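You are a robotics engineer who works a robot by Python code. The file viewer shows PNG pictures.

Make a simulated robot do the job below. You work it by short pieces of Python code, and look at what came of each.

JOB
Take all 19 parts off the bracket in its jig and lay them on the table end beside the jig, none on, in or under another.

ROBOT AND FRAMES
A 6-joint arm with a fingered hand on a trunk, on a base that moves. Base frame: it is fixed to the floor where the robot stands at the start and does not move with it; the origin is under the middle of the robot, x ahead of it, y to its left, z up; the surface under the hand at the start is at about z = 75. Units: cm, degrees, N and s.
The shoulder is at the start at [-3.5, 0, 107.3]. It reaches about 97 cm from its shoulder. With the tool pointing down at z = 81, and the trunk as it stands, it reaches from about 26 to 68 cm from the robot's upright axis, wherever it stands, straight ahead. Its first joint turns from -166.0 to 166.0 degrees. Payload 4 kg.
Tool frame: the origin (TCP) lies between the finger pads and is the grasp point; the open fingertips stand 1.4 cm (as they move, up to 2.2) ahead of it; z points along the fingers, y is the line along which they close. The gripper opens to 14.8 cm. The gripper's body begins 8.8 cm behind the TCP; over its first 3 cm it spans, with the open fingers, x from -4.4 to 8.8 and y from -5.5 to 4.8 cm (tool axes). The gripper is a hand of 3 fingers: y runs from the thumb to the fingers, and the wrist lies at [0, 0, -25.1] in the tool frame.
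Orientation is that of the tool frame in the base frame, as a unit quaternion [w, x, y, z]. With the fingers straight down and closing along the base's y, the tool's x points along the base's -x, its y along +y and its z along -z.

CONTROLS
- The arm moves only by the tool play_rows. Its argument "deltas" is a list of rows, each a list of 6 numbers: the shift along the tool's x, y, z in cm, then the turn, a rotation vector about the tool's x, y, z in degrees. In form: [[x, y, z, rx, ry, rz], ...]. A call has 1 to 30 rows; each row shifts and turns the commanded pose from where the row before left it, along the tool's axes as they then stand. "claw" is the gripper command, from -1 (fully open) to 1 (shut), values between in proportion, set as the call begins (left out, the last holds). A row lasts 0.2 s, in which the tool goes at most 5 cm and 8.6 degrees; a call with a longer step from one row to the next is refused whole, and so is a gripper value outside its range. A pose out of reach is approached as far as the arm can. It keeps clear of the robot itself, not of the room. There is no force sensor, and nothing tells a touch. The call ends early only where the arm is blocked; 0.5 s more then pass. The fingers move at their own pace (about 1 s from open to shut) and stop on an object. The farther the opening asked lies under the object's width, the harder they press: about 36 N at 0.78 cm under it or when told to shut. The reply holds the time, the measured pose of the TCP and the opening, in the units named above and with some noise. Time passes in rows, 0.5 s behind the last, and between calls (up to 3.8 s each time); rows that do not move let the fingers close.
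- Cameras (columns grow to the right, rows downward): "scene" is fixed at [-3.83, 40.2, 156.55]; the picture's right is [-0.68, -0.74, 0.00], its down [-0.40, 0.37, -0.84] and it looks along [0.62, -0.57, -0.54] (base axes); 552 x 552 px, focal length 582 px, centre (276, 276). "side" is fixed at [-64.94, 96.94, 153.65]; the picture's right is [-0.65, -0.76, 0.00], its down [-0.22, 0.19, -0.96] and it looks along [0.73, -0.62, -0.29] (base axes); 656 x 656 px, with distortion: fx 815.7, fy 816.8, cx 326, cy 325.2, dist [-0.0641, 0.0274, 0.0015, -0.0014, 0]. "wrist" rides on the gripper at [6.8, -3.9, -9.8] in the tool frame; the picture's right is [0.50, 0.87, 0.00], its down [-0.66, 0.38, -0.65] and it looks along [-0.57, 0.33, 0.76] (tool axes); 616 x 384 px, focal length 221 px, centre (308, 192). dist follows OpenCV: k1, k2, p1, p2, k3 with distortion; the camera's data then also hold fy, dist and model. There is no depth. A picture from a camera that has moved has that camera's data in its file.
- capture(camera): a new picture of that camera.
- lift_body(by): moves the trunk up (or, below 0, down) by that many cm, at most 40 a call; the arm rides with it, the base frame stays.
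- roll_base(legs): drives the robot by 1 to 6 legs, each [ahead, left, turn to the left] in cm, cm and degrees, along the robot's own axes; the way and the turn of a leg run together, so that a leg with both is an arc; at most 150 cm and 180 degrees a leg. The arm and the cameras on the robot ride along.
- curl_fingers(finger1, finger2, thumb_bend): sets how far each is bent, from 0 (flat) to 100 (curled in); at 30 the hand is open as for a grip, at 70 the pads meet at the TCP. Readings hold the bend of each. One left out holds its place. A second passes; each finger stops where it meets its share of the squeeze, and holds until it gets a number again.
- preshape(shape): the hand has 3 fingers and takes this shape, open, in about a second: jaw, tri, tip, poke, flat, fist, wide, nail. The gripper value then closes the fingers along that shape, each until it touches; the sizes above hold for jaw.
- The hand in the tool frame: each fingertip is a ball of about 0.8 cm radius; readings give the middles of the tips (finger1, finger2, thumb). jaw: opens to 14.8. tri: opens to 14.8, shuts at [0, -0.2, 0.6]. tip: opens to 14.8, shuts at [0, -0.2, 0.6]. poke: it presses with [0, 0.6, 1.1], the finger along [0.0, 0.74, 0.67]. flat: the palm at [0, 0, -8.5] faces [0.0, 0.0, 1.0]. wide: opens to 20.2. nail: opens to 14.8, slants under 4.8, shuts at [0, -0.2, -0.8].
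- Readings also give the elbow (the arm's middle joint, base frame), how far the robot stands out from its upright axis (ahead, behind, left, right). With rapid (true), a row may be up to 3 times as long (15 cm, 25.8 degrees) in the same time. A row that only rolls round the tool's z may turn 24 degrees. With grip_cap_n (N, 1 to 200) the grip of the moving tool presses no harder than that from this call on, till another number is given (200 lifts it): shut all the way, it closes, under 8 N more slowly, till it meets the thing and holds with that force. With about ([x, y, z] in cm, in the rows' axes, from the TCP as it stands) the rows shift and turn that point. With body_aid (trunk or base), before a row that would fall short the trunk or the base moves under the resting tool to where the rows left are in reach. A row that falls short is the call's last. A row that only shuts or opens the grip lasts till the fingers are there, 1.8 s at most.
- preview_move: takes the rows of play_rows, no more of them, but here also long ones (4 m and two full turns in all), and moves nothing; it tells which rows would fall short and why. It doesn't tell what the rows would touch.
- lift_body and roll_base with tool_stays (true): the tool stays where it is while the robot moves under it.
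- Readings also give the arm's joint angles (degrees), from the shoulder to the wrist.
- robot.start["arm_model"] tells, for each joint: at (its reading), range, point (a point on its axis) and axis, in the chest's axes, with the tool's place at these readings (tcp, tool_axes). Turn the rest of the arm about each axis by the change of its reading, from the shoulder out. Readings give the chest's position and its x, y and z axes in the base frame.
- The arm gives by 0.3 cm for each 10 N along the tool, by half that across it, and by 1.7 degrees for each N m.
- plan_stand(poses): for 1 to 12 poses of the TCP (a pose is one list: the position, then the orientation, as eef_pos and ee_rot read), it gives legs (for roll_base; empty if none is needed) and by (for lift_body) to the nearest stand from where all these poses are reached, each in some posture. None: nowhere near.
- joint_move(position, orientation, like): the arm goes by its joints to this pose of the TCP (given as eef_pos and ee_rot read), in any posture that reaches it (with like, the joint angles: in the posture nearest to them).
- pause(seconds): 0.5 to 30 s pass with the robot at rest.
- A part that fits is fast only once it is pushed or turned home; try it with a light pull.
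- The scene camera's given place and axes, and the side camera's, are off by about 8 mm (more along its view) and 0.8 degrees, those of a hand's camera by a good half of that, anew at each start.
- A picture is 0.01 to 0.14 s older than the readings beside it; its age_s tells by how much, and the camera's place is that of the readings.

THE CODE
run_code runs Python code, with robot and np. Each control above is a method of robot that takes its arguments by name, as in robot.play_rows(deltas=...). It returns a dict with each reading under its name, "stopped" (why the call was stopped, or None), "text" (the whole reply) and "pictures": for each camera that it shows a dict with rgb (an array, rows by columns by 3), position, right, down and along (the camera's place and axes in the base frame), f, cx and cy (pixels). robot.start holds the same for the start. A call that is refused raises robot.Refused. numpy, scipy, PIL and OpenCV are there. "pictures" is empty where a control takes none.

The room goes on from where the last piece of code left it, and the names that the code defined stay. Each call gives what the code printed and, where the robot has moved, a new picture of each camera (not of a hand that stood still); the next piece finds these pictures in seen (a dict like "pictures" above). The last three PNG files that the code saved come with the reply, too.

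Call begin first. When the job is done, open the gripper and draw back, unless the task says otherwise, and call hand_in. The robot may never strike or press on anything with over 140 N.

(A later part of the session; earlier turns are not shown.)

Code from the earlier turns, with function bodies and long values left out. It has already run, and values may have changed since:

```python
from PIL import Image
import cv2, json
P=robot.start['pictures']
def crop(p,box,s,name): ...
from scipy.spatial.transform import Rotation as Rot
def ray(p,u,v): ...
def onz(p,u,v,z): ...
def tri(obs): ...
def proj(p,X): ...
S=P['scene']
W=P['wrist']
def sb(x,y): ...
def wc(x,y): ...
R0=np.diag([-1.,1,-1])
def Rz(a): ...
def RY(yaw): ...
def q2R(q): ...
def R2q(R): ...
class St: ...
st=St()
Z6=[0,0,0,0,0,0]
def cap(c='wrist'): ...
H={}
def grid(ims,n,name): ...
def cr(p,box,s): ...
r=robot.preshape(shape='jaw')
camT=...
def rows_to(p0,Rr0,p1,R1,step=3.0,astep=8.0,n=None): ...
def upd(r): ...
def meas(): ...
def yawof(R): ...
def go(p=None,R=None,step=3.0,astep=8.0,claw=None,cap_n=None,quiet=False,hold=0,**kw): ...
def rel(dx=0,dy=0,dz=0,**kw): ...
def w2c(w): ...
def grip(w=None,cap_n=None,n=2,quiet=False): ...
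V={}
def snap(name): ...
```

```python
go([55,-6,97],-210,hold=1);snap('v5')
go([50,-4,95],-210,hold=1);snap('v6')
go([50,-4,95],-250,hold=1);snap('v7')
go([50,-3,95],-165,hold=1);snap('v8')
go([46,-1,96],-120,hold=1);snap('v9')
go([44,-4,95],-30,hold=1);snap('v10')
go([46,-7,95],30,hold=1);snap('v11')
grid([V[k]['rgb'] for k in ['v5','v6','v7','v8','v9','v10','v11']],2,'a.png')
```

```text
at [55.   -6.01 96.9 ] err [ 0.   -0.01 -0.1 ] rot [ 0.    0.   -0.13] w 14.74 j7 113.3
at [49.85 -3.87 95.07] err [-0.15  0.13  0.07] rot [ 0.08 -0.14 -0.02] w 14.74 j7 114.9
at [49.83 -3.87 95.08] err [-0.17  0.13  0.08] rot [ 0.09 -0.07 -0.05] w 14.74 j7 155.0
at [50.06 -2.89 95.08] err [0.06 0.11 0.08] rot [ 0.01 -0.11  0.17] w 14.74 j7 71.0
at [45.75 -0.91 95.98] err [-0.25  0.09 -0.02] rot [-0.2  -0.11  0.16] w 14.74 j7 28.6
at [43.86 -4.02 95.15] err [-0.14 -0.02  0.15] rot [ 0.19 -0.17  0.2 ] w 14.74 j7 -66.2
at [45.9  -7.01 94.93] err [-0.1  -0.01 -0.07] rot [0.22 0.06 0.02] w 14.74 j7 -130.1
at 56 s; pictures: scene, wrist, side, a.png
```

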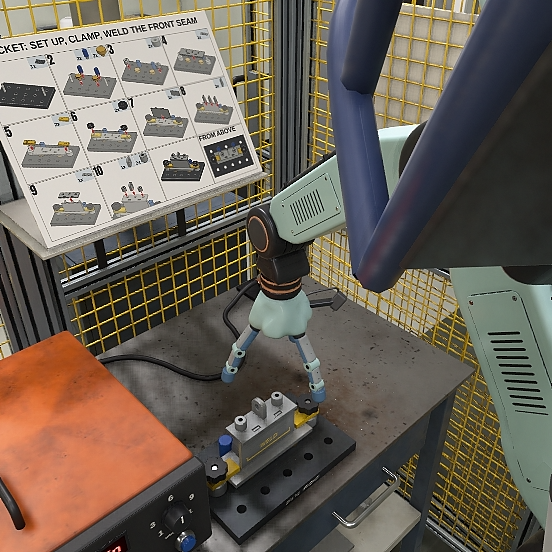

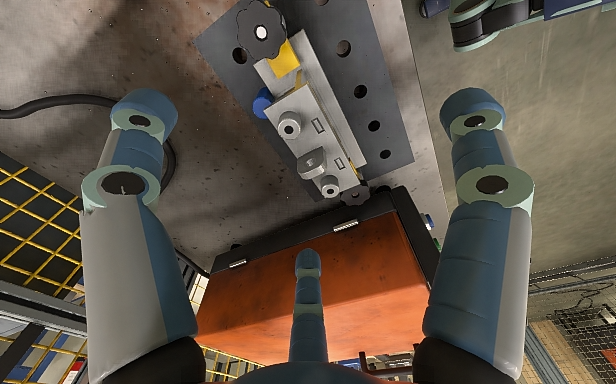

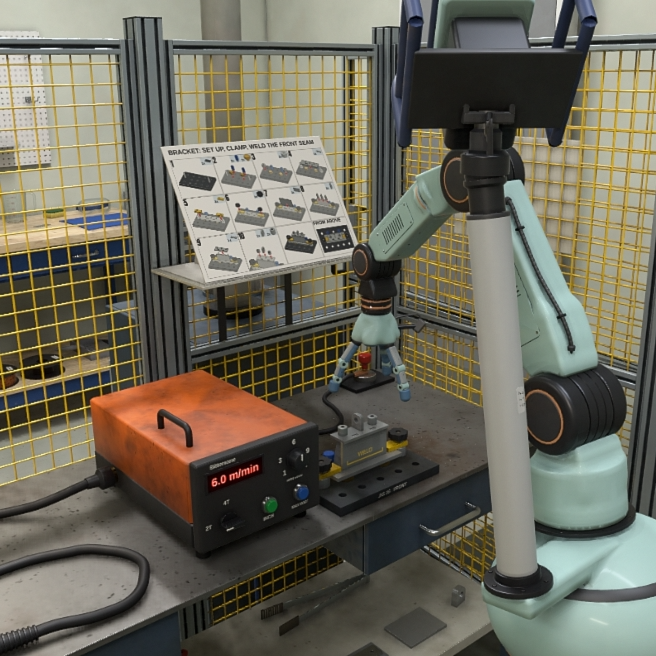

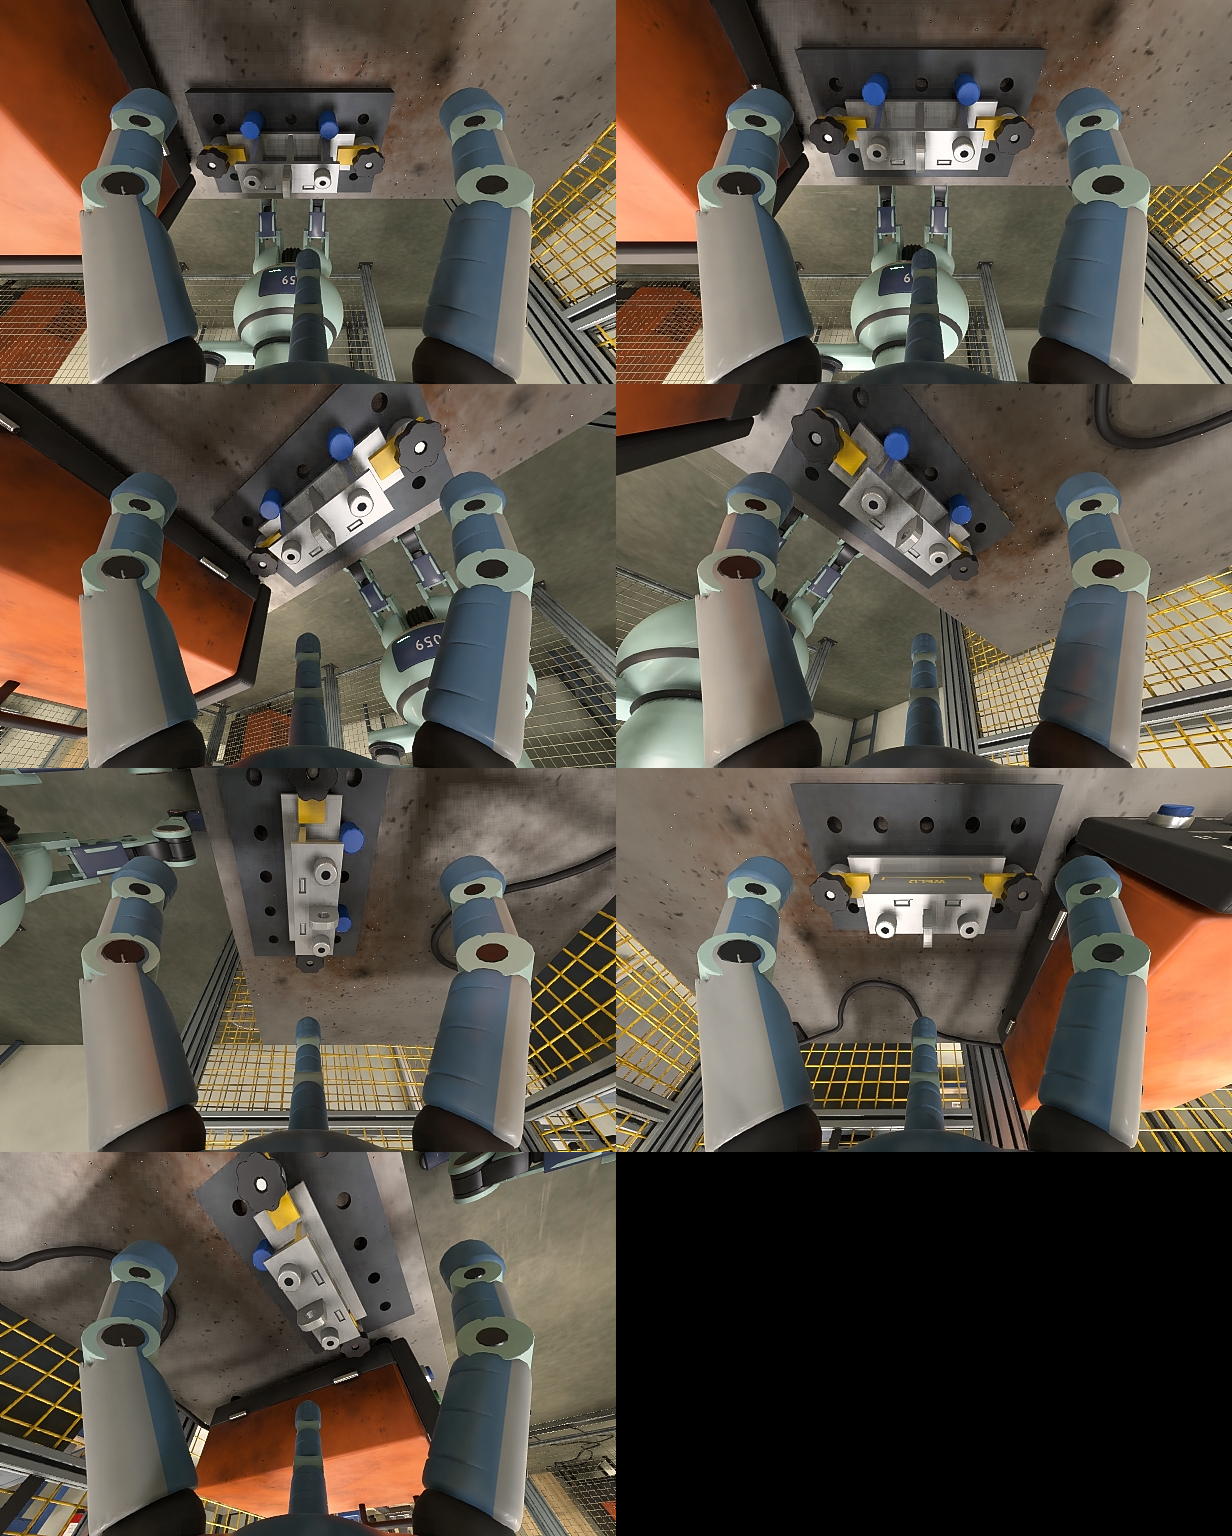

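```python
man={
'v0':{'bR':(312,160),'bL':(355,181),'kR':(279,118),'kL':(382,174),'h1':(301,76),'h2':(327,93),'h3':(352,108),'h4':(374,122),'h5':(395,135)},
'v1':{'bR':(296,130),'bL':(352,161),'kR':(254,78),'kL':(386,155),'h1':(283,25),'h2':(318,49),'h3':(348,70),'h4':(376,90),'h5':(401,107)},
'v2':{'bR':(332,109),'bL':(410,89),'kR':(276,99),'kL':(457,47),'h1':(268,40),'h2':(307,27),'h3':(347,12)},
'v3':{'bR':(328,84),'kR':(298,118),'h1':(262,88),'h2':(271,49)},
'v4':{'bR':(291,83),'kR':(312,121),'h1':(279,123),'h2':(260,95),'h3':(237,61),'h4':(208,19)},
'v5':{'bR':(324,182),'bL':(252,182),'kR':(368,164),'kL':(209,165)},
'v6':{'bR':(347,153),'bL':(260,153),'kR':(398,138),'kL':(210,138)},
'v7':{'bR':(361,122),'bL':(290,172),'kR':(420,62),'kL':(262,180)},
'v8':{'bR':(324,173),'bL':(256,121),'kR':(347,184),'kL':(200,54)},
'v9':{'bR':(322,181),'bL':(325,106),'kR':(309,196),'kL':(313,6),'h1':(273,171),'h2':(269,143),'h3':(265,108),'h4':(261,64)},
'v10':{'bR':(270,162),'bL':(353,162),'kR':(214,125),'kL':(407,124),'h1':(219,56),'h2':(264,56),'h3':(311,56),'h4':(357,56),'h5':(403,56)},
'v11':{'bR':(289,129),'bL':(330,191),'kR':(261,32),'kL':(355,195),'h2':(343,48),'h3':(360,91),'h4':(374,126),'h5':(385,153)},
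}
tiles=[];obs={}
for vn,d in man.items():
    g=V[vn]['rgb'].astype(float).mean(2)
    for k,(u,v) in d.items():
        if k[0]=='k': 
            t=cr(V[vn],(u-10,v-10,u+10,v+10),5); uu,vv=u+.5,v+.5
            pa=g[v-7:v+8,u-7:u+8]; 
            yy,xx=np.mgrid[-7:8,-7:8]
            ring=(np.hypot(xx,yy)>6)&(np.hypot(xx,yy)<7.5)
            m=(pa>np.median(pa[ring])+18)&(np.hypot(xx,yy)<6.5)
            ok=m.sum()>12
            if ok: uu,vv=u+xx[m].mean()+.5,v+yy[m].mean()+.5
        elif k[0]=='b':
            pa=g[v-6:v+7,u-6:u+7]; yy,xx=np.mgrid[-6:7,-6:7]
            th=(pa.min()+np.percentile(pa,75))/2
            m=(pa<th).astype(np.uint8); n,lab=cv2.connectedComponents(m,connectivity=4)
            dd=np.where(m>0,np.hypot(xx,yy),99); l=lab.flat[dd.argmin()]; m=lab==l
            uu,vv=u+xx[m].mean()+.5,v+yy[m].mean()+.5; ok=True
            t=cr(V[vn],(u-10,v-10,u+10,v+10),5)
        else:
            Rr=10
            pa=g[v-Rr:v+Rr+1,u-Rr:u+Rr+1]; yy,xx=np.mgrid[-Rr:Rr+1,-Rr:Rr+1]
            if pa.shape!=xx.shape: continue
            bg=np.median(pa[np.hypot(xx,yy)>9.5]); m=(pa<bg-14).astype(np.uint8)
            cs,_=cv2.findContours(m,cv2.RETR_EXTERNAL,cv2.CHAIN_APPROX_NONE)
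            c=cv2.convexHull(max(cs,key=cv2.contourArea)); M=cv2.moments(c); uu,vv=u-Rr+M['m10']/M['m00']+.5,v-Rr+M['m01']/M['m00']+.5; ok=True
            t=cr(V[vn],(u-10,v-10,u+10,v+10),5)
        t=t.copy(); cv2.drawMarker(t,(int((uu-u+10)*5),int((vv-v+10)*5)),(255,0,0) if ok else (0,0,255),0,10,1); cv2.putText(t,vn+k,(2,10),0,0.4,(0,255,0))
        tiles.append(t); obs[(vn,k)]=(uu,vv)
grid(tiles,12,'a.png')
for vn in man:
    p=V[vn]; print(vn,p['tR'].T@(p['position']-p['tp']),p['tR'].T@p['along'],p['age_s'])
```

```text
Traceback (most recent call last):
  File "code7", line 25, in <module>
    m=(pa>np.median(pa[ring])+18)&(np.hypot(xx,yy)<6.5)
                    ~~^^^^^^
IndexError: boolean index did not match indexed array along axis 0; size of axis is 0 but size of corresponding boolean axis is 15
at 56 s; pictures: none, as the robot has not moved
```

```python
del man['v9']['kL']
tiles=[];obs={}
for vn,d in man.items():
    g=V[vn]['rgb'].astype(float).mean(2)
    for k,(u,v) in d.items():
        if k[0]=='k': 
            uu,vv=u+.5,v+.5
            pa=g[v-7:v+8,u-7:u+8]; 
            yy,xx=np.mgrid[-7:8,-7:8]
            ring=(np.hypot(xx,yy)>6)&(np.hypot(xx,yy)<7.5)
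            m=(pa>np.median(pa[ring])+18)&(np.hypot(xx,yy)<6.5)
            ok=m.sum()>12
            if ok: uu,vv=u+xx[m].mean()+.5,v+yy[m].mean()+.5
        elif k[0]=='b':
            pa=g[v-6:v+7,u-6:u+7]; yy,xx=np.mgrid[-6:7,-6:7]
            th=(pa.min()+np.percentile(pa,75))/2
            m=(pa<th).astype(np.uint8); n,lab=cv2.connectedComponents(m,connectivity=4)
            dd=np.where(m>0,np.hypot(xx,yy),99); l=lab.flat[dd.argmin()]; m=lab==l
            uu,vv=u+xx[m].mean()+.5,v+yy[m].mean()+.5; ok=True
        else:
            Rr=10
            pa=g[v-Rr:v+Rr+1,u-Rr:u+Rr+1]; yy,xx=np.mgrid[-Rr:Rr+1,-Rr:Rr+1]
            if pa.shape!=xx.shape: continue
            bg=np.median(pa[np.hypot(xx,yy)>9.5]); m=(pa<bg-14).astype(np.uint8)
            cs,_=cv2.findContours(m,cv2.RETR_EXTERNAL,cv2.CHAIN_APPROX_NONE)
            c=cv2.convexHull(max(cs,key=cv2.contourArea)); M=cv2.moments(c); uu,vv=u-Rr+M['m10']/M['m00']+.5,v-Rr+M['m01']/M['m00']+.5; ok=True
        t=cr(V[vn],(u-10,v-10,u+10,v+10),5)
        t=t.copy(); cv2.drawMarker(t,(int((uu-u+10)*5),int((vv-v+10)*5)),(255,0,0) if ok else (0,0,255),0,10,1); cv2.putText(t,vn+k,(2,10),0,0.4,(0,255,0))
        tiles.append(t); obs[(vn,k)]=(uu,vv)
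grid(tiles,12,'a.png')
for vn in man:
    p=V[vn]; print(vn,p['tR'].T@(p['position']-p['tp']),p['tR'].T@p['along'],p['age_s'])
```

```text
v0 [ 6.86 -4.   -9.81] [-0.57  0.33  0.76] 0.028
v1 [ 7.   -3.83 -9.86] [-0.57  0.33  0.76] 0.02
v2 [ 6.91 -3.97 -9.76] [-0.57  0.33  0.76] 0.046
v3 [ 6.7  -4.11 -9.86] [-0.57  0.33  0.76] 0.038
v4 [ 6.72 -3.9  -9.75] [-0.57  0.33  0.76] 0.03
v5 [ 6.72 -3.86 -9.88] [-0.56  0.33  0.76] 0.02
v6 [ 6.93 -3.91 -9.73] [-0.57  0.33  0.76] 0.05
v7 [ 6.91 -4.01 -9.76] [-0.57  0.33  0.76] 0.044
v8 [ 6.64 -3.93 -9.77] [-0.57  0.33  0.76] 0.049
v9 [ 6.75 -3.79 -9.89] [-0.56  0.33  0.76] 0.024
v10 [ 6.87 -3.9  -9.72] [-0.57  0.33  0.76] 0.028
v11 [ 6.86 -3.88 -9.99] [-0.57  0.33  0.76] 0.053
at 56 s; pictures: a.png
```

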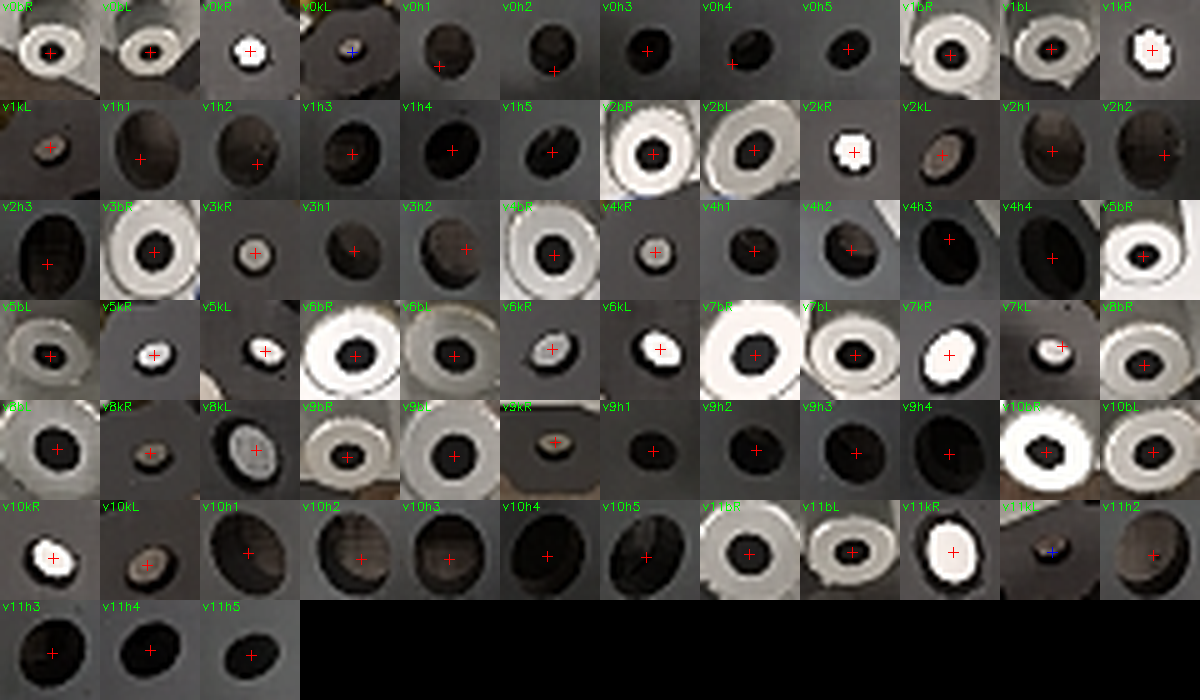

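```python
from scipy.optimize import least_squares
for (vn,k) in list(obs):
    if k[0]=='h' or (vn,k) in [('v7','kL')]: obs[(vn,k)]=(man[vn][k][0]+.5,man[vn][k][1]+.5)
CAL=np.zeros(6)
def cal(p,c=None):
    c=CAL if c is None else c
    M=np.stack([p['right'],p['down'],p['along']],1)
    U,_,Vt=np.linalg.svd(M);M=U@Vt
    M2=M@Rot.from_rotvec(np.radians(c[3:6])).as_matrix()
    q=dict(p);q['position']=np.array(p['position'])+M@c[:3];q['right'],q['down'],q['along']=M2.T
    return q
names=sorted({k for _,k in obs}); vns=list(man)
X0=np.array([tri([(V[vn],*uv) for (vn,kk),uv in obs.items() if kk==k])[0] for k in names])
def res(x):
    c=x[:6];X=x[6:6+3*len(names)].reshape(-1,3);D=x[6+3*len(names):].reshape(-1,6)
    cams={vn:cal(cal(V[vn],c),D[i]) for i,vn in enumerate(vns)}
    out=[(proj(cams[vn],X[names.index(k)])[0]-uv)/0.4 for (vn,k),uv in obs.items()]
    return np.concatenate(out+[c[:3]/0.5,c[3:]/0.5,(D[:,:3]/0.04).ravel(),(D[:,3:]/0.08).ravel()])
sol=least_squares(res,np.r_[np.zeros(6),X0.ravel(),np.zeros(6*len(vns))],loss='soft_l1')
CAL=sol.x[:6];print('cal',CAL)
cov=np.linalg.inv(sol.jac.T@sol.jac);print('sd',np.sqrt(np.diag(cov))[:12])
for k,x,x0 in zip(names,sol.x[6:6+3*len(names)].reshape(-1,3),X0): print(k,x,x0)
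print(np.sqrt(np.mean(res(sol.x)[:2*len(obs)]**2))*.4)
print(sol.x[6+3*len(names):].reshape(-1,6))
r=robot.capture(camera='wrist');print(r['text'],r.keys())
```

```text
cal [-0.   -0.15 -0.19 -0.06 -0.01  0.02]
sd [0.06 0.36 0.42 0.15 0.18 0.22 0.04 0.04 0.55 0.03 0.02 0.55]
bL [47.36  0.38 87.19] [47.37  0.29 87.48]
bR [47.35 -7.63 87.19] [47.35 -7.63 87.49]
h1 [ 40.4  -13.62  76.91] [ 40.5  -13.57  77.42]
h2 [40.42 -8.64 76.85] [40.52 -8.62 77.49]
h3 [40.4  -3.57 76.76] [40.52 -3.66 77.32]
h4 [40.46  1.53 76.71] [40.56  1.33 77.28]
h5 [40.44  6.67 76.47] [40.52  6.4  77.09]
kL [46.28  6.95 81.84] [46.31  6.76 82.26]
kR [ 46.22 -14.18  81.79] [ 46.24 -14.07  82.16]
0.283706405911127
[[ 0.02 -0.   -0.    0.04  0.03 -0.02]
 [-0.01  0.01 -0.02  0.    0.   -0.03]
 [-0.02  0.01 -0.01 -0.01 -0.04 -0.02]
 [ 0.09  0.01  0.01 -0.04  0.16  0.03]
 [-0.08 -0.02 -0.01  0.03 -0.11 -0.07]
 [-0.01  0.01  0.   -0.02 -0.02  0.01]
 [ 0.01  0.01  0.01 -0.03  0.    0.01]
 [ 0.03  0.    0.01 -0.01  0.04 -0.  ]
 [ 0.02  0.01  0.   -0.01  0.04 -0.02]
 [ 0.01 -0.05 -0.02  0.07  0.02  0.01]
 [-0.    0.01  0.01 -0.05 -0.01  0.05]
 [-0.02 -0.05  0.02  0.03 -0.08  0.03]]
taken dict_keys(['stopped', 'text', 'taken', 'pictures'])
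at 56 s; pictures: none, as the robot has not moved
```

```python
def tilt(yaw,a):
    # a>0: camera looks more horizontally
    R=RY(yaw); ax=R@np.array([0.5,0.866,0]); 
    return Rot.from_rotvec(-np.radians(a)*ax/np.linalg.norm(ax)).as_matrix()@R
print(tilt(-30,20)@camT['along'])
def pv(p,R):
    rows=rows_to(st.p,st.R,np.array(p,float),R,10,25)
    print(robot.preview_move(deltas=rows)['text'])
go([46,-7,99],0)
pv([40,-6,96],tilt(-30,25));pv([48,-6,96],tilt(-30,-25));pv([48,-6,96],tilt(30,-25));pv([48,-14,96],tilt(50,25))
```

```text
[ 0.87  0.   -0.49]
at [45.85 -6.93 99.  ] err [-0.15  0.07  0.  ] rot [-0.23  0.   -0.34] w 14.74 j7 -99.0
every row is in reach
fingertips at the last pose, as now bent (base frame): [[36.5, 1.1, 93.8], [47.6, -6.0, 99.0], [36.5, -13.1, 93.8]]
every row is in reach
fingertips at the last pose, as now bent (base frame): [[44.0, 1.1, 97.3], [55.1, -6.0, 92.1], [44.0, -13.1, 97.3]]
every row is in reach
fingertips at the last pose, as now bent (base frame): [[39.8, -5.9, 97.3], [51.5, 0.2, 92.1], [52.1, -13.0, 97.3]]
would fall short: row 3 (row 3: joint 6 at its end (1 is at the shoulder); short by 1.2 cm and 8.0 degrees; another posture of the arm reaches the last pose; with body_aid the robot looks for a place from which the rows are in reach)
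fingertips at the last pose, as now bent (base frame): [[40.4, -16.2, 93.8], [49.3, -6.4, 99.0], [54.4, -18.6, 93.8]]
at 58 s; pictures: scene, wrist, side
```

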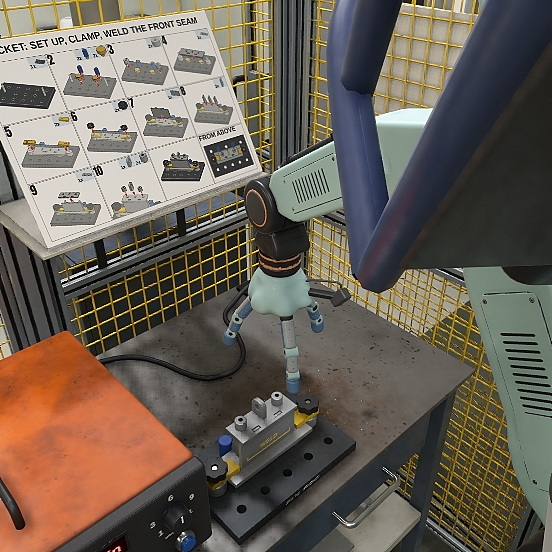

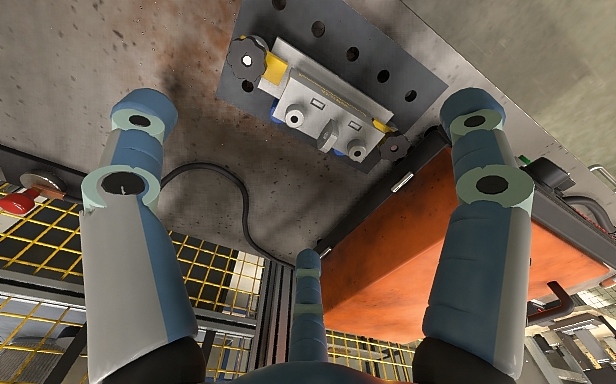

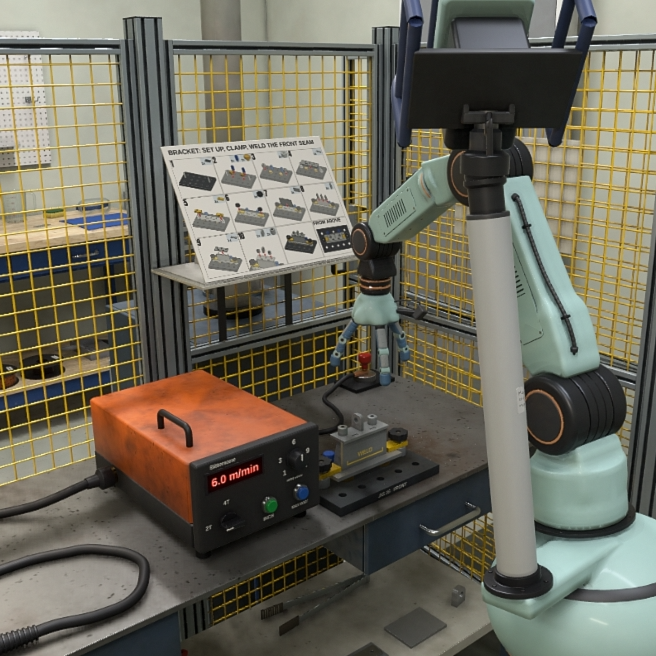

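```python
def snap(name):
    p=dict(robot.capture(camera='wrist')['pictures']['wrist']); V[name]=p; return p
go([50,-6,97],tilt(30,-25),hold=2);snap('t1')
go([50,-5,97],tilt(-30,-30),hold=2);snap('t2')
go([40,-5,96],tilt(-30,0),hold=2);snap('t3')
go([36,-5,89],tilt(-30,25),hold=2);snap('t4')
go([40,-5,97],tilt(-30,0))
go([46,-5,98],-120)
go([46,-7,97],tilt(-120,-25),hold=2);snap('t5')
go([50,-5,98],-210)
grid([V[k]['rgb'] for k in ['t1','t2','t3','t4','t5']],2,'a.png')
pv([58,-5,90],tilt(-210,20))
```

```text
at [49.94 -5.81 97.15] err [-0.06  0.19  0.15] rot [ 0.06 -0.09  0.16] w 14.74 j7 -108.4
at [49.98 -5.1  97.1 ] err [-0.02 -0.1   0.1 ] rot [ 0.08  0.35 -0.05] w 14.74 j7 -64.6
at [39.8  -5.02 96.04] err [-0.2  -0.02  0.04] rot [ 0.08 -0.14 -0.13] w 14.74 j7 -68.2
at [36.27 -5.   89.72] err [0.27 0.   0.72] rot [-0.04  2.45 -0.15] w 14.74 j7 -134.6
at [36.52 -5.08 89.92] err [-3.48 -0.08 -7.08] rot [ -0.06 -22.06  -0.11] w 14.74 j7 -123.1
at [41.56 -5.05 93.13] err [-4.44 -0.05 -4.87] rot [  0.08 -22.05   0.03] w 14.74 j7 3.8
at [42.1  -6.97 92.23] err [-3.9   0.03 -4.77] rot [ -0.16 -22.12  -0.16] w 14.74 j7 -49.4
at [45.38 -5.03 94.69] err [-4.62 -0.03 -3.31] rot [ -0.09 -21.7    0.14] w 14.74 j7 101.7
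every row is in reach
fingertips at the last pose, as now bent (base frame): [[59.9, -12.1, 89.7], [47.6, -5.0, 89.3], [59.9, 2.1, 89.7]]
at 72 s; pictures: scene, wrist, side, a.png
```

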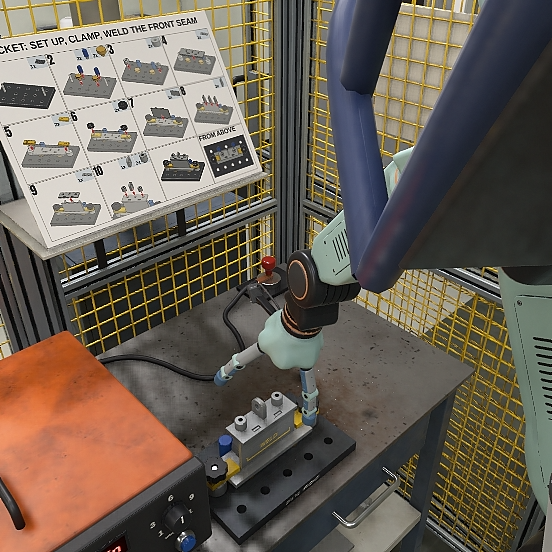

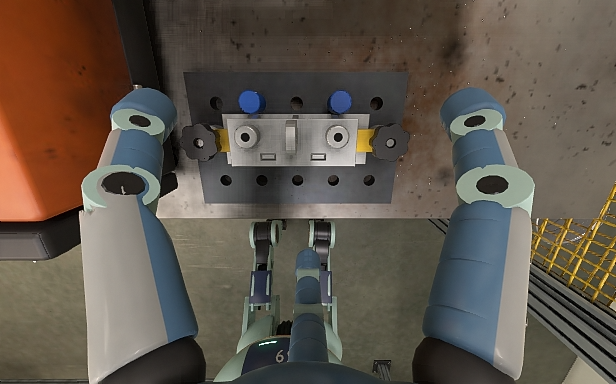

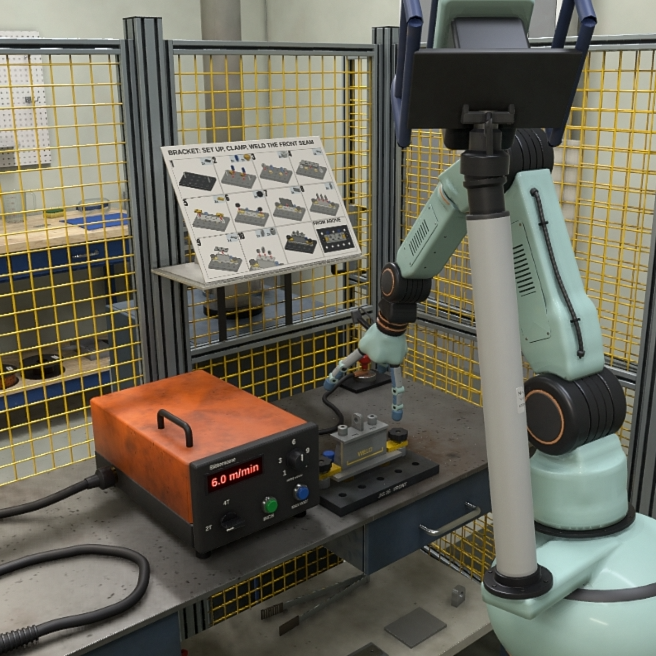

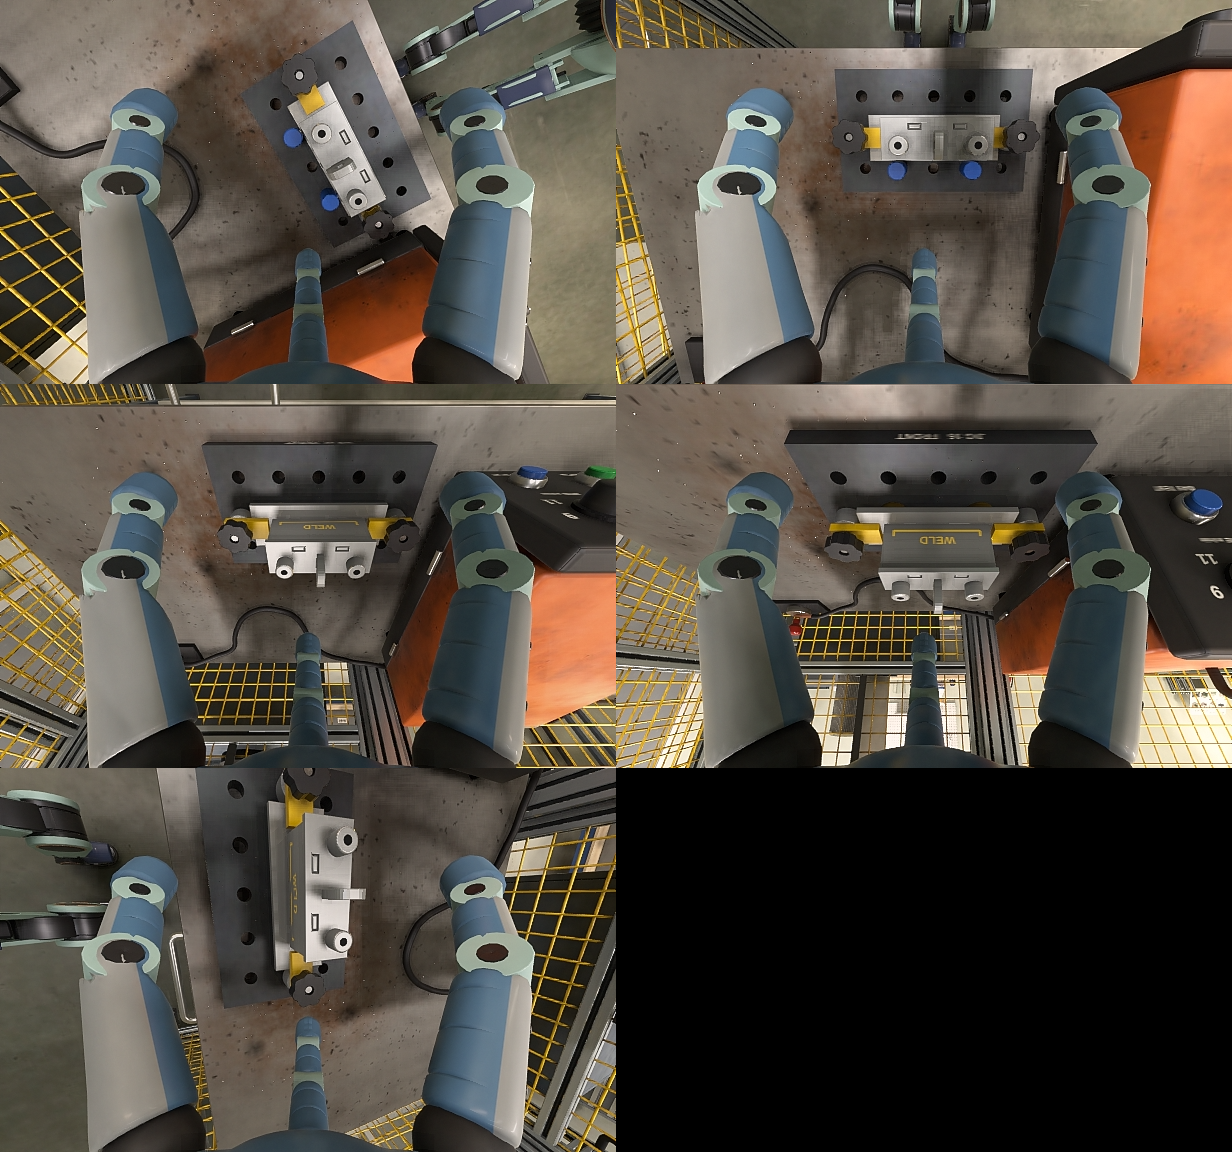

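```python
print(st.r['text'])
def go(p=None,R=None,step=3.0,astep=8.0,claw=None,cap_n=None,quiet=False,hold=0,tol=0.6,atol=1.5,check=True,**kw):
    p=st.p.copy() if p is None else np.array(p,float)
    if R is None: R=st.R
    elif np.isscalar(R): R=RY(R)
    rows=rows_to(st.p,st.R,p,R,step,astep)+[Z6]*hold
    if check:
        t=robot.preview_move(deltas=rows if len(rows)<=30 else rows_to(st.p,st.R,p,R,n=30))['text']
        if not t.startswith('every row is in reach'): print(t); raise RuntimeError('preview')
    if claw is not None: kw['claw']=claw
    if cap_n is not None: kw['grip_cap_n']=cap_n
    for i in range(0,len(rows),30):
        r=upd(robot.play_rows(deltas=rows[i:i+30],**kw))
        if r['stopped'] or 'short' in r['text']:
            print('STOPPED',r['text']); st.p,st.R=meas(); raise RuntimeError('stopped')
    st.p=p;st.R=R.copy()
    mp,mR=meas(); e=mp-p; er=np.degrees(Rot.from_matrix(mR@R.T).as_rotvec())
    if not quiet: print('at',mp,'err',e,'rot',er,'w',r['gripper_width'],'j',r['joint angles'][-3:])
    if np.linalg.norm(e)>tol or np.linalg.norm(er)>atol:
        print('OFF',e,er,r['text']); raise RuntimeError('off')
    return r
st.p,st.R=meas()
go(st.p+[2,0,5])
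go([50,-5,100],-210)
print(st.r['text'])
```

```text
t: 71.6
eef_pos: [45.38, -5.03, 94.69]
ee_rot: [-0.048, 0.949, -0.253, 0.182]
gripper_width: 14.74
shape: jaw
bend: [30.0, 29.0, 30.0]
fingertips: [[7.05, 4.04, 0.51], [-7.17, 4.05, 0.57], [0.01, -8.21, 0.55]]
joint angles: [7.7, 7.5, 0.0, 122.7, 12.3, 18.9, 101.7]
elbow: [11.02, -1.31, 142.03]
joints allow a turn about the tool's z of: [70.0, -270.0]
trunk travel left (down, up): [-22.5, 9.2]
robot x, y, heading: [0.19, -0.16, 0.3]
stands out: [51.1, 30.2, 35.5, 26.0]
chest position: [-6.52, -0.06, 107.87]
chest axes: [[0.9857, 0.0, -0.1684], [0.0, 1.0, 0.0001], [0.1684, -0.0001, 0.9857]]
at [47.51 -5.04 99.73] err [ 0.13 -0.01  0.04] rot [ 0.02  0.01 -0.11] w 14.74 j [8.2, 28.2, 106.4]
at [49.84 -5.02 99.8 ] err [-0.16 -0.02 -0.2 ] rot [0.36 0.02 0.09] w 14.74 j [1.4, 61.3, 113.4]
t: 73.5
eef_pos: [49.84, -5.02, 99.8]
ee_rot: [-0.003, 0.966, -0.258, -0.001]
gripper_width: 14.74
shape: jaw
bend: [30.0, 29.0, 30.0]
fingertips: [[7.05, 4.04, 0.51], [-7.17, 4.05, 0.57], [0.01, -8.21, 0.55]]
joint angles: [5.9, 19.3, 0.0, 89.7, 1.4, 61.3, 113.4]
elbow: [18.01, -1.63, 138.16]
joints allow a turn about the tool's z of: [50.0, -280.0]
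trunk travel left (down, up): [-22.5, 9.2]
robot x, y, heading: [0.19, -0.16, 0.3]
stands out: [60.8, 30.2, 35.5, 26.0]
chest position: [-6.51, -0.05, 107.87]
chest axes: [[0.9857, 0.0, -0.1685], [0.0, 1.0, 0.0], [0.1685, 0.0, 0.9857]]
at 73 s; pictures: scene, wrist, side
```

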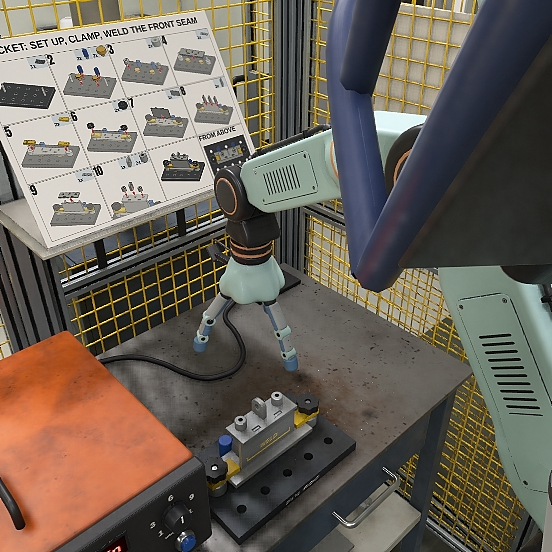

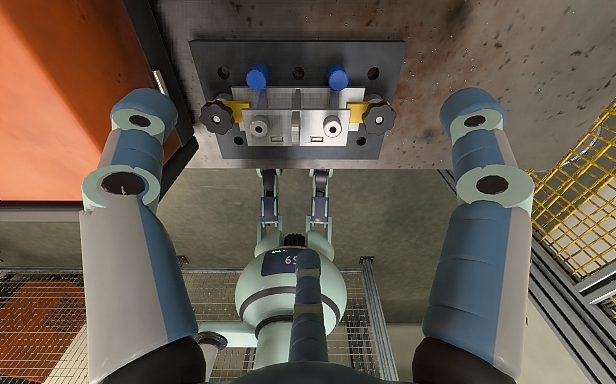

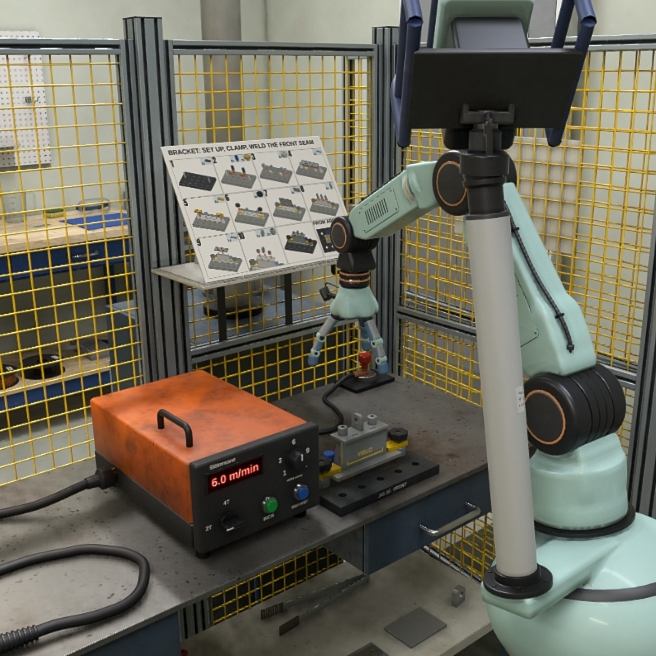

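```python
snap('v12')
Xn=dict(zip(names,sol.x[6:6+3*len(names)].reshape(-1,3)))
tiles=[]
for vn in ['t1','t2','t3','t4','t5','v12']:
    g=V[vn]['rgb'].astype(float).mean(2)
    for k in ['bR','bL','kR','kL']:
        u,v=np.floor(proj(cal(V[vn]),Xn[k])[0]).astype(int)
        if v<12: continue
        yy,xx=np.mgrid[-6:7,-6:7];pa=g[v-6:v+7,u-6:u+7]
        if k[0]=='b':
            th=(pa.min()+np.percentile(pa,75))/2; m=(pa<th)
        else:
            m=pa>(np.median(pa)+pa[3:10,3:10].max())/2
        n,lab=cv2.connectedComponents(m.astype(np.uint8),connectivity=4)
        dd=np.where(m,np.hypot(xx,yy),99); m=lab==lab.flat[dd.argmin()]
        uu,vv=u+xx[m].mean()+.5,v+yy[m].mean()+.5
        t=cr(V[vn],(u-10,v-10,u+10,v+10),5).copy(); cv2.drawMarker(t,(int((uu-u+10)*5),int((vv-v+10)*5)),(255,0,0),0,10,1); cv2.putText(t,vn+k,(2,10),0,0.4,(0,255,0))
        tiles.append(t); obs[(vn,k)]=(uu,vv)
grid(tiles,12,'a.png')
vns=sorted({a for a,_ in obs})
sol=least_squares(res,np.r_[np.zeros(6),X0.ravel(),np.zeros(6*len(vns))],loss='soft_l1')
CAL=sol.x[:6];print('cal',CAL)
cov=np.linalg.inv(sol.jac.T@sol.jac);print('sd',np.sqrt(np.diag(cov))[:12])
Xn=dict(zip(names,sol.x[6:6+3*len(names)].reshape(-1,3)));print(Xn)
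print(np.sqrt(np.mean(res(sol.x)[:2*len(obs)]**2))*.4)
Sd=P['side']
print('board BL',tri([(S,47,248),(Sd,205,280)]),'BR',tri([(S,263,172),(Sd,360,254)]),'TR',tri([(S,205,10),(Sd,320,137)]))
print('shelf L',tri([(S,43,257),(Sd,201,287)]))
print('welder top FR',tri([(S,197,458),(Sd,315,423)]),'BR',tri([(S,65,332),(Sd,200,371)]))
crop(V['v6'],(170,30,450,200),5,'b.png')
crop(V['t4'],(190,90,450,240),5,'c.png')
```

```text
cal [-0.04 -0.15 -0.29 -0.22  0.11 -0.05]
sd [0.05 0.07 0.11 0.12 0.14 0.17 0.03 0.03 0.07 0.02 0.02 0.07]
{'bL': array([47.36,  0.37, 87.31]), 'bR': array([47.36, -7.65, 87.32]), 'h1': array([ 40.45, -13.62,  77.13]), 'h2': array([40.46, -8.66, 77.06]), 'h3': array([40.42, -3.61, 76.96]), 'h4': array([40.47,  1.48, 76.91]), 'h5': array([40.44,  6.6 , 76.7 ]), 'kL': array([46.25,  6.92, 81.99]), 'kR': array([ 46.26, -14.18,  82.  ])}
0.27940629972305947
board BL (array([ 66.7 ,  16.55, 117.09]), array([0.54, 0.54])) BR (array([ 68.2, -24.4, 116.2]), array([1.04, 1.04])) TR (array([ 71.21, -15.69, 142.66]), array([0.93, 0.93]))
shelf L (array([ 67.24,  17.18, 115.71]), array([0.54, 0.54]))
welder top FR (array([40.16, 12.15, 94.91]), array([1.23, 1.23])) BR (array([76.27, 13.38, 95.35]), array([1.03, 1.03]))
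at 73 s; pictures: a.png, b.png, c.png
```

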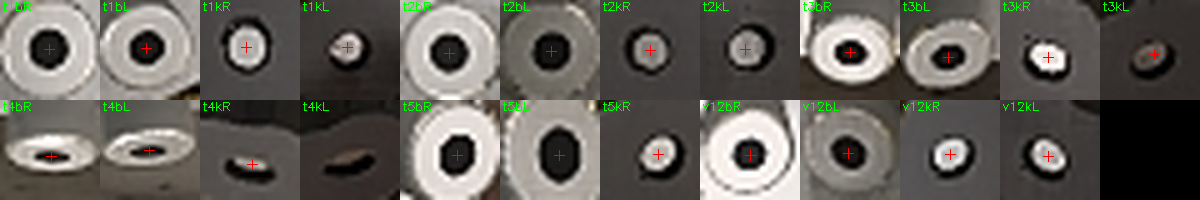

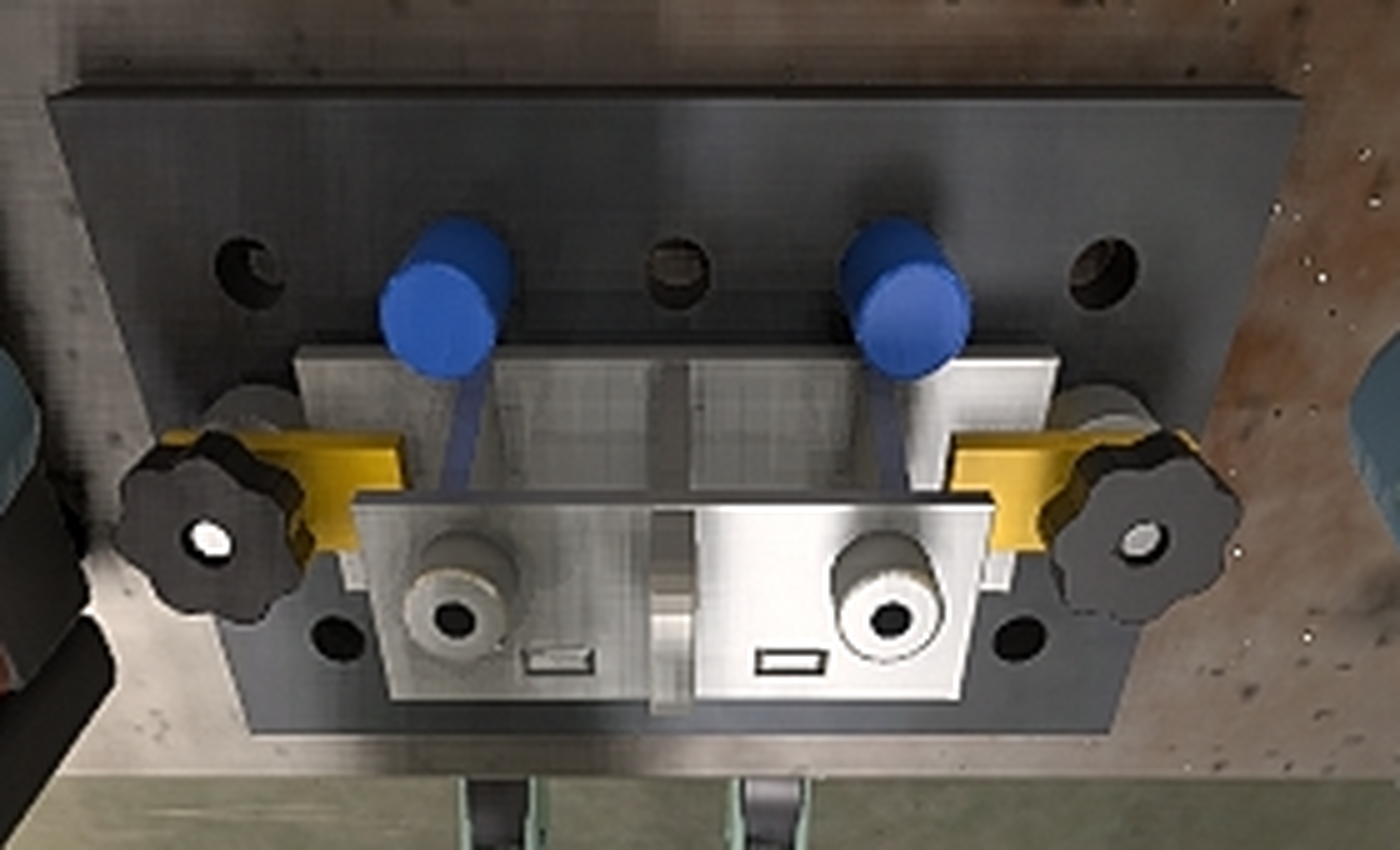

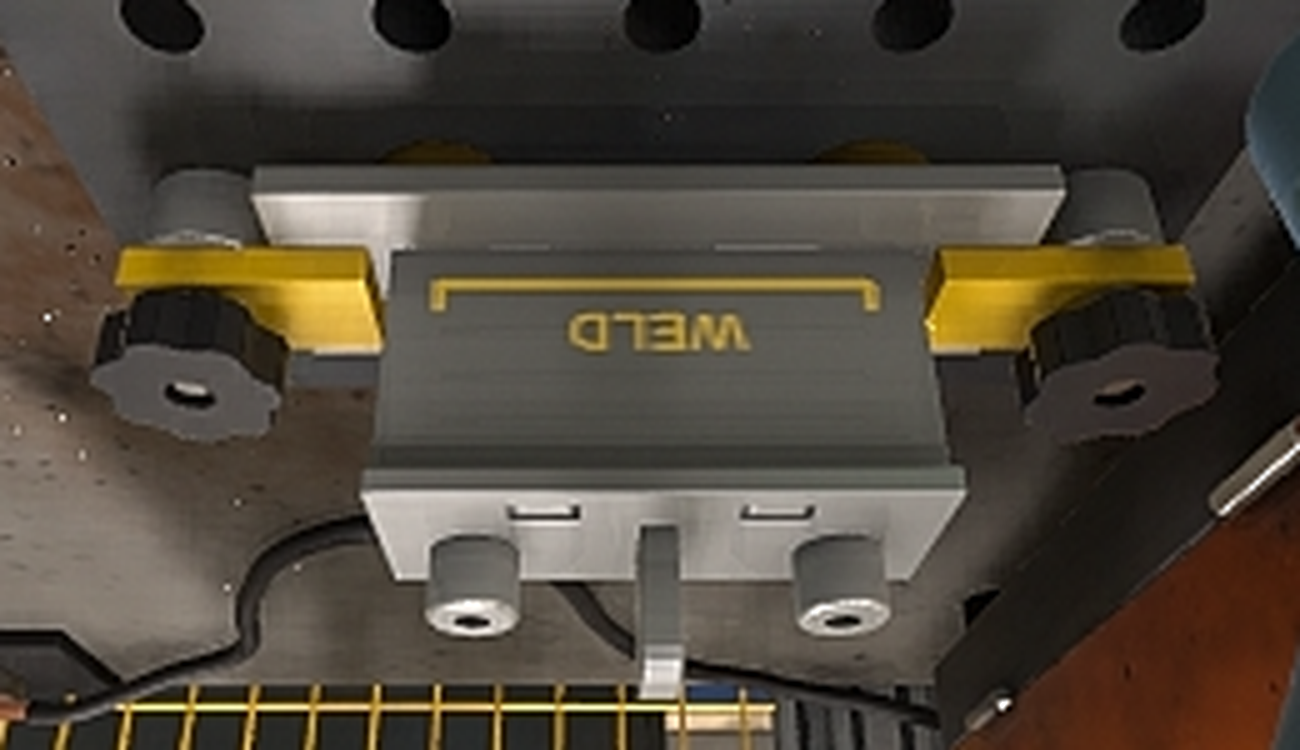

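```python
def A(x,y):return (cal(V['v6']),170+x/5,30+y/5)
def B(x,y):return (cal(V['t4']),190+x/5,90+y/5)
pts={'top FR':[A(960,700),B(362,490)],'top FL':[A(390,700),B(965,490)],'top BR':[A(994,505),B(396,578)],'top BL':[A(355,505),B(908,578)],
'base FR':[A(1006,589),B(255,192)],'base FL':[A(347,589),B(1064,190)],
'strapR in back':[A(953,448),B(383,350)],'strapL in back':[A(402,448),B(928,348)],
'lug top front':[A(671,660),B(661,655)],'tabR':[A(790,661),B(545,512)],'tabL':[A(559,661),B(778,512)]}
for k,o in pts.items(): print(k,*tri(o))
print('bossR dia',np.linalg.norm(onz(*A(833,610),87.3)-onz(*A(943,610),87.3)))
print('lug y',onz(*A(651,512),85.6),onz(*A(694,512),85.6))
print('lug front base',onz(*B(641,527),85.6),onz(*B(678,527),85.6))
print('knob',onz(*A(1040,525),82.2),onz(*A(1243,520),82.2))
print('pins',[onz(*A(x,y),z) for x,y in [(438,320),(910,320)] for z in (81,81.5,82)])
print('jig',[onz(*A(x,y),77) for x,y in [(48,97),(1303,98),(250,733),(1110,733),(678,273)]])
go([56,-4,93],-210,hold=2);snap('v13')
crop(V['v13'],(170,60,450,230),5,'b.png')
crop(V['t2'],(200,50,450,210),5,'c.png')
```

```text
top FR [44.47 -9.66 85.64] [0.01 0.01]
top FL [44.46  2.39 85.63] [0.05 0.05]
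top BR [48.89 -9.63 85.66] [0.04 0.04]
top BL [48.87  2.33 85.64] [0.01 0.01]
base FR [ 43.33 -12.34  78.96] [0.04 0.04]
base FL [43.29  5.14 78.91] [0.03 0.03]
strapR in back [ 47.64 -10.13  80.08] [0.11 0.11]
strapL in back [47.55  2.98 80.02] [0.21 0.21]
lug top front [47.11 -3.61 88.16] [0.02 0.02]
tabR [45.44 -6.02 85.63] [0.03 0.03]
tabL [45.43 -1.23 85.63] [0.01 0.01]
bossR dia 2.005174737525688
lug y [48.72 -3.2  85.6 ] [48.72 -4.   85.6 ]
lug front base [46.22 -4.03 85.6 ] [46.22 -3.24 85.6 ]
knob [ 46.78 -11.7   82.2 ] [ 46.91 -16.17  82.2 ]
pins [array([50.75,  1.29, 81.  ]), array([50.9 ,  1.18, 81.5 ]), array([51.05,  1.07, 82.  ]), array([50.77, -8.47, 81.  ]), array([50.92, -8.38, 81.5 ]), array([51.07, -8.28, 82.  ])]
jig [array([54.08,  9.85, 77.  ]), array([ 54.11, -17.06,  77.  ]), array([37.07,  9.92, 77.  ]), array([ 37.12, -17.16,  77.  ]), array([50.59, -3.64, 77.  ])]
at [56.09 -4.04 92.91] err [ 0.09 -0.04 -0.09] rot [ 0.33 -0.09  0.09] w 14.74 j [1.2, 59.1, 115.2]
at 75 s; pictures: scene, wrist, side, b.png, c.png
```

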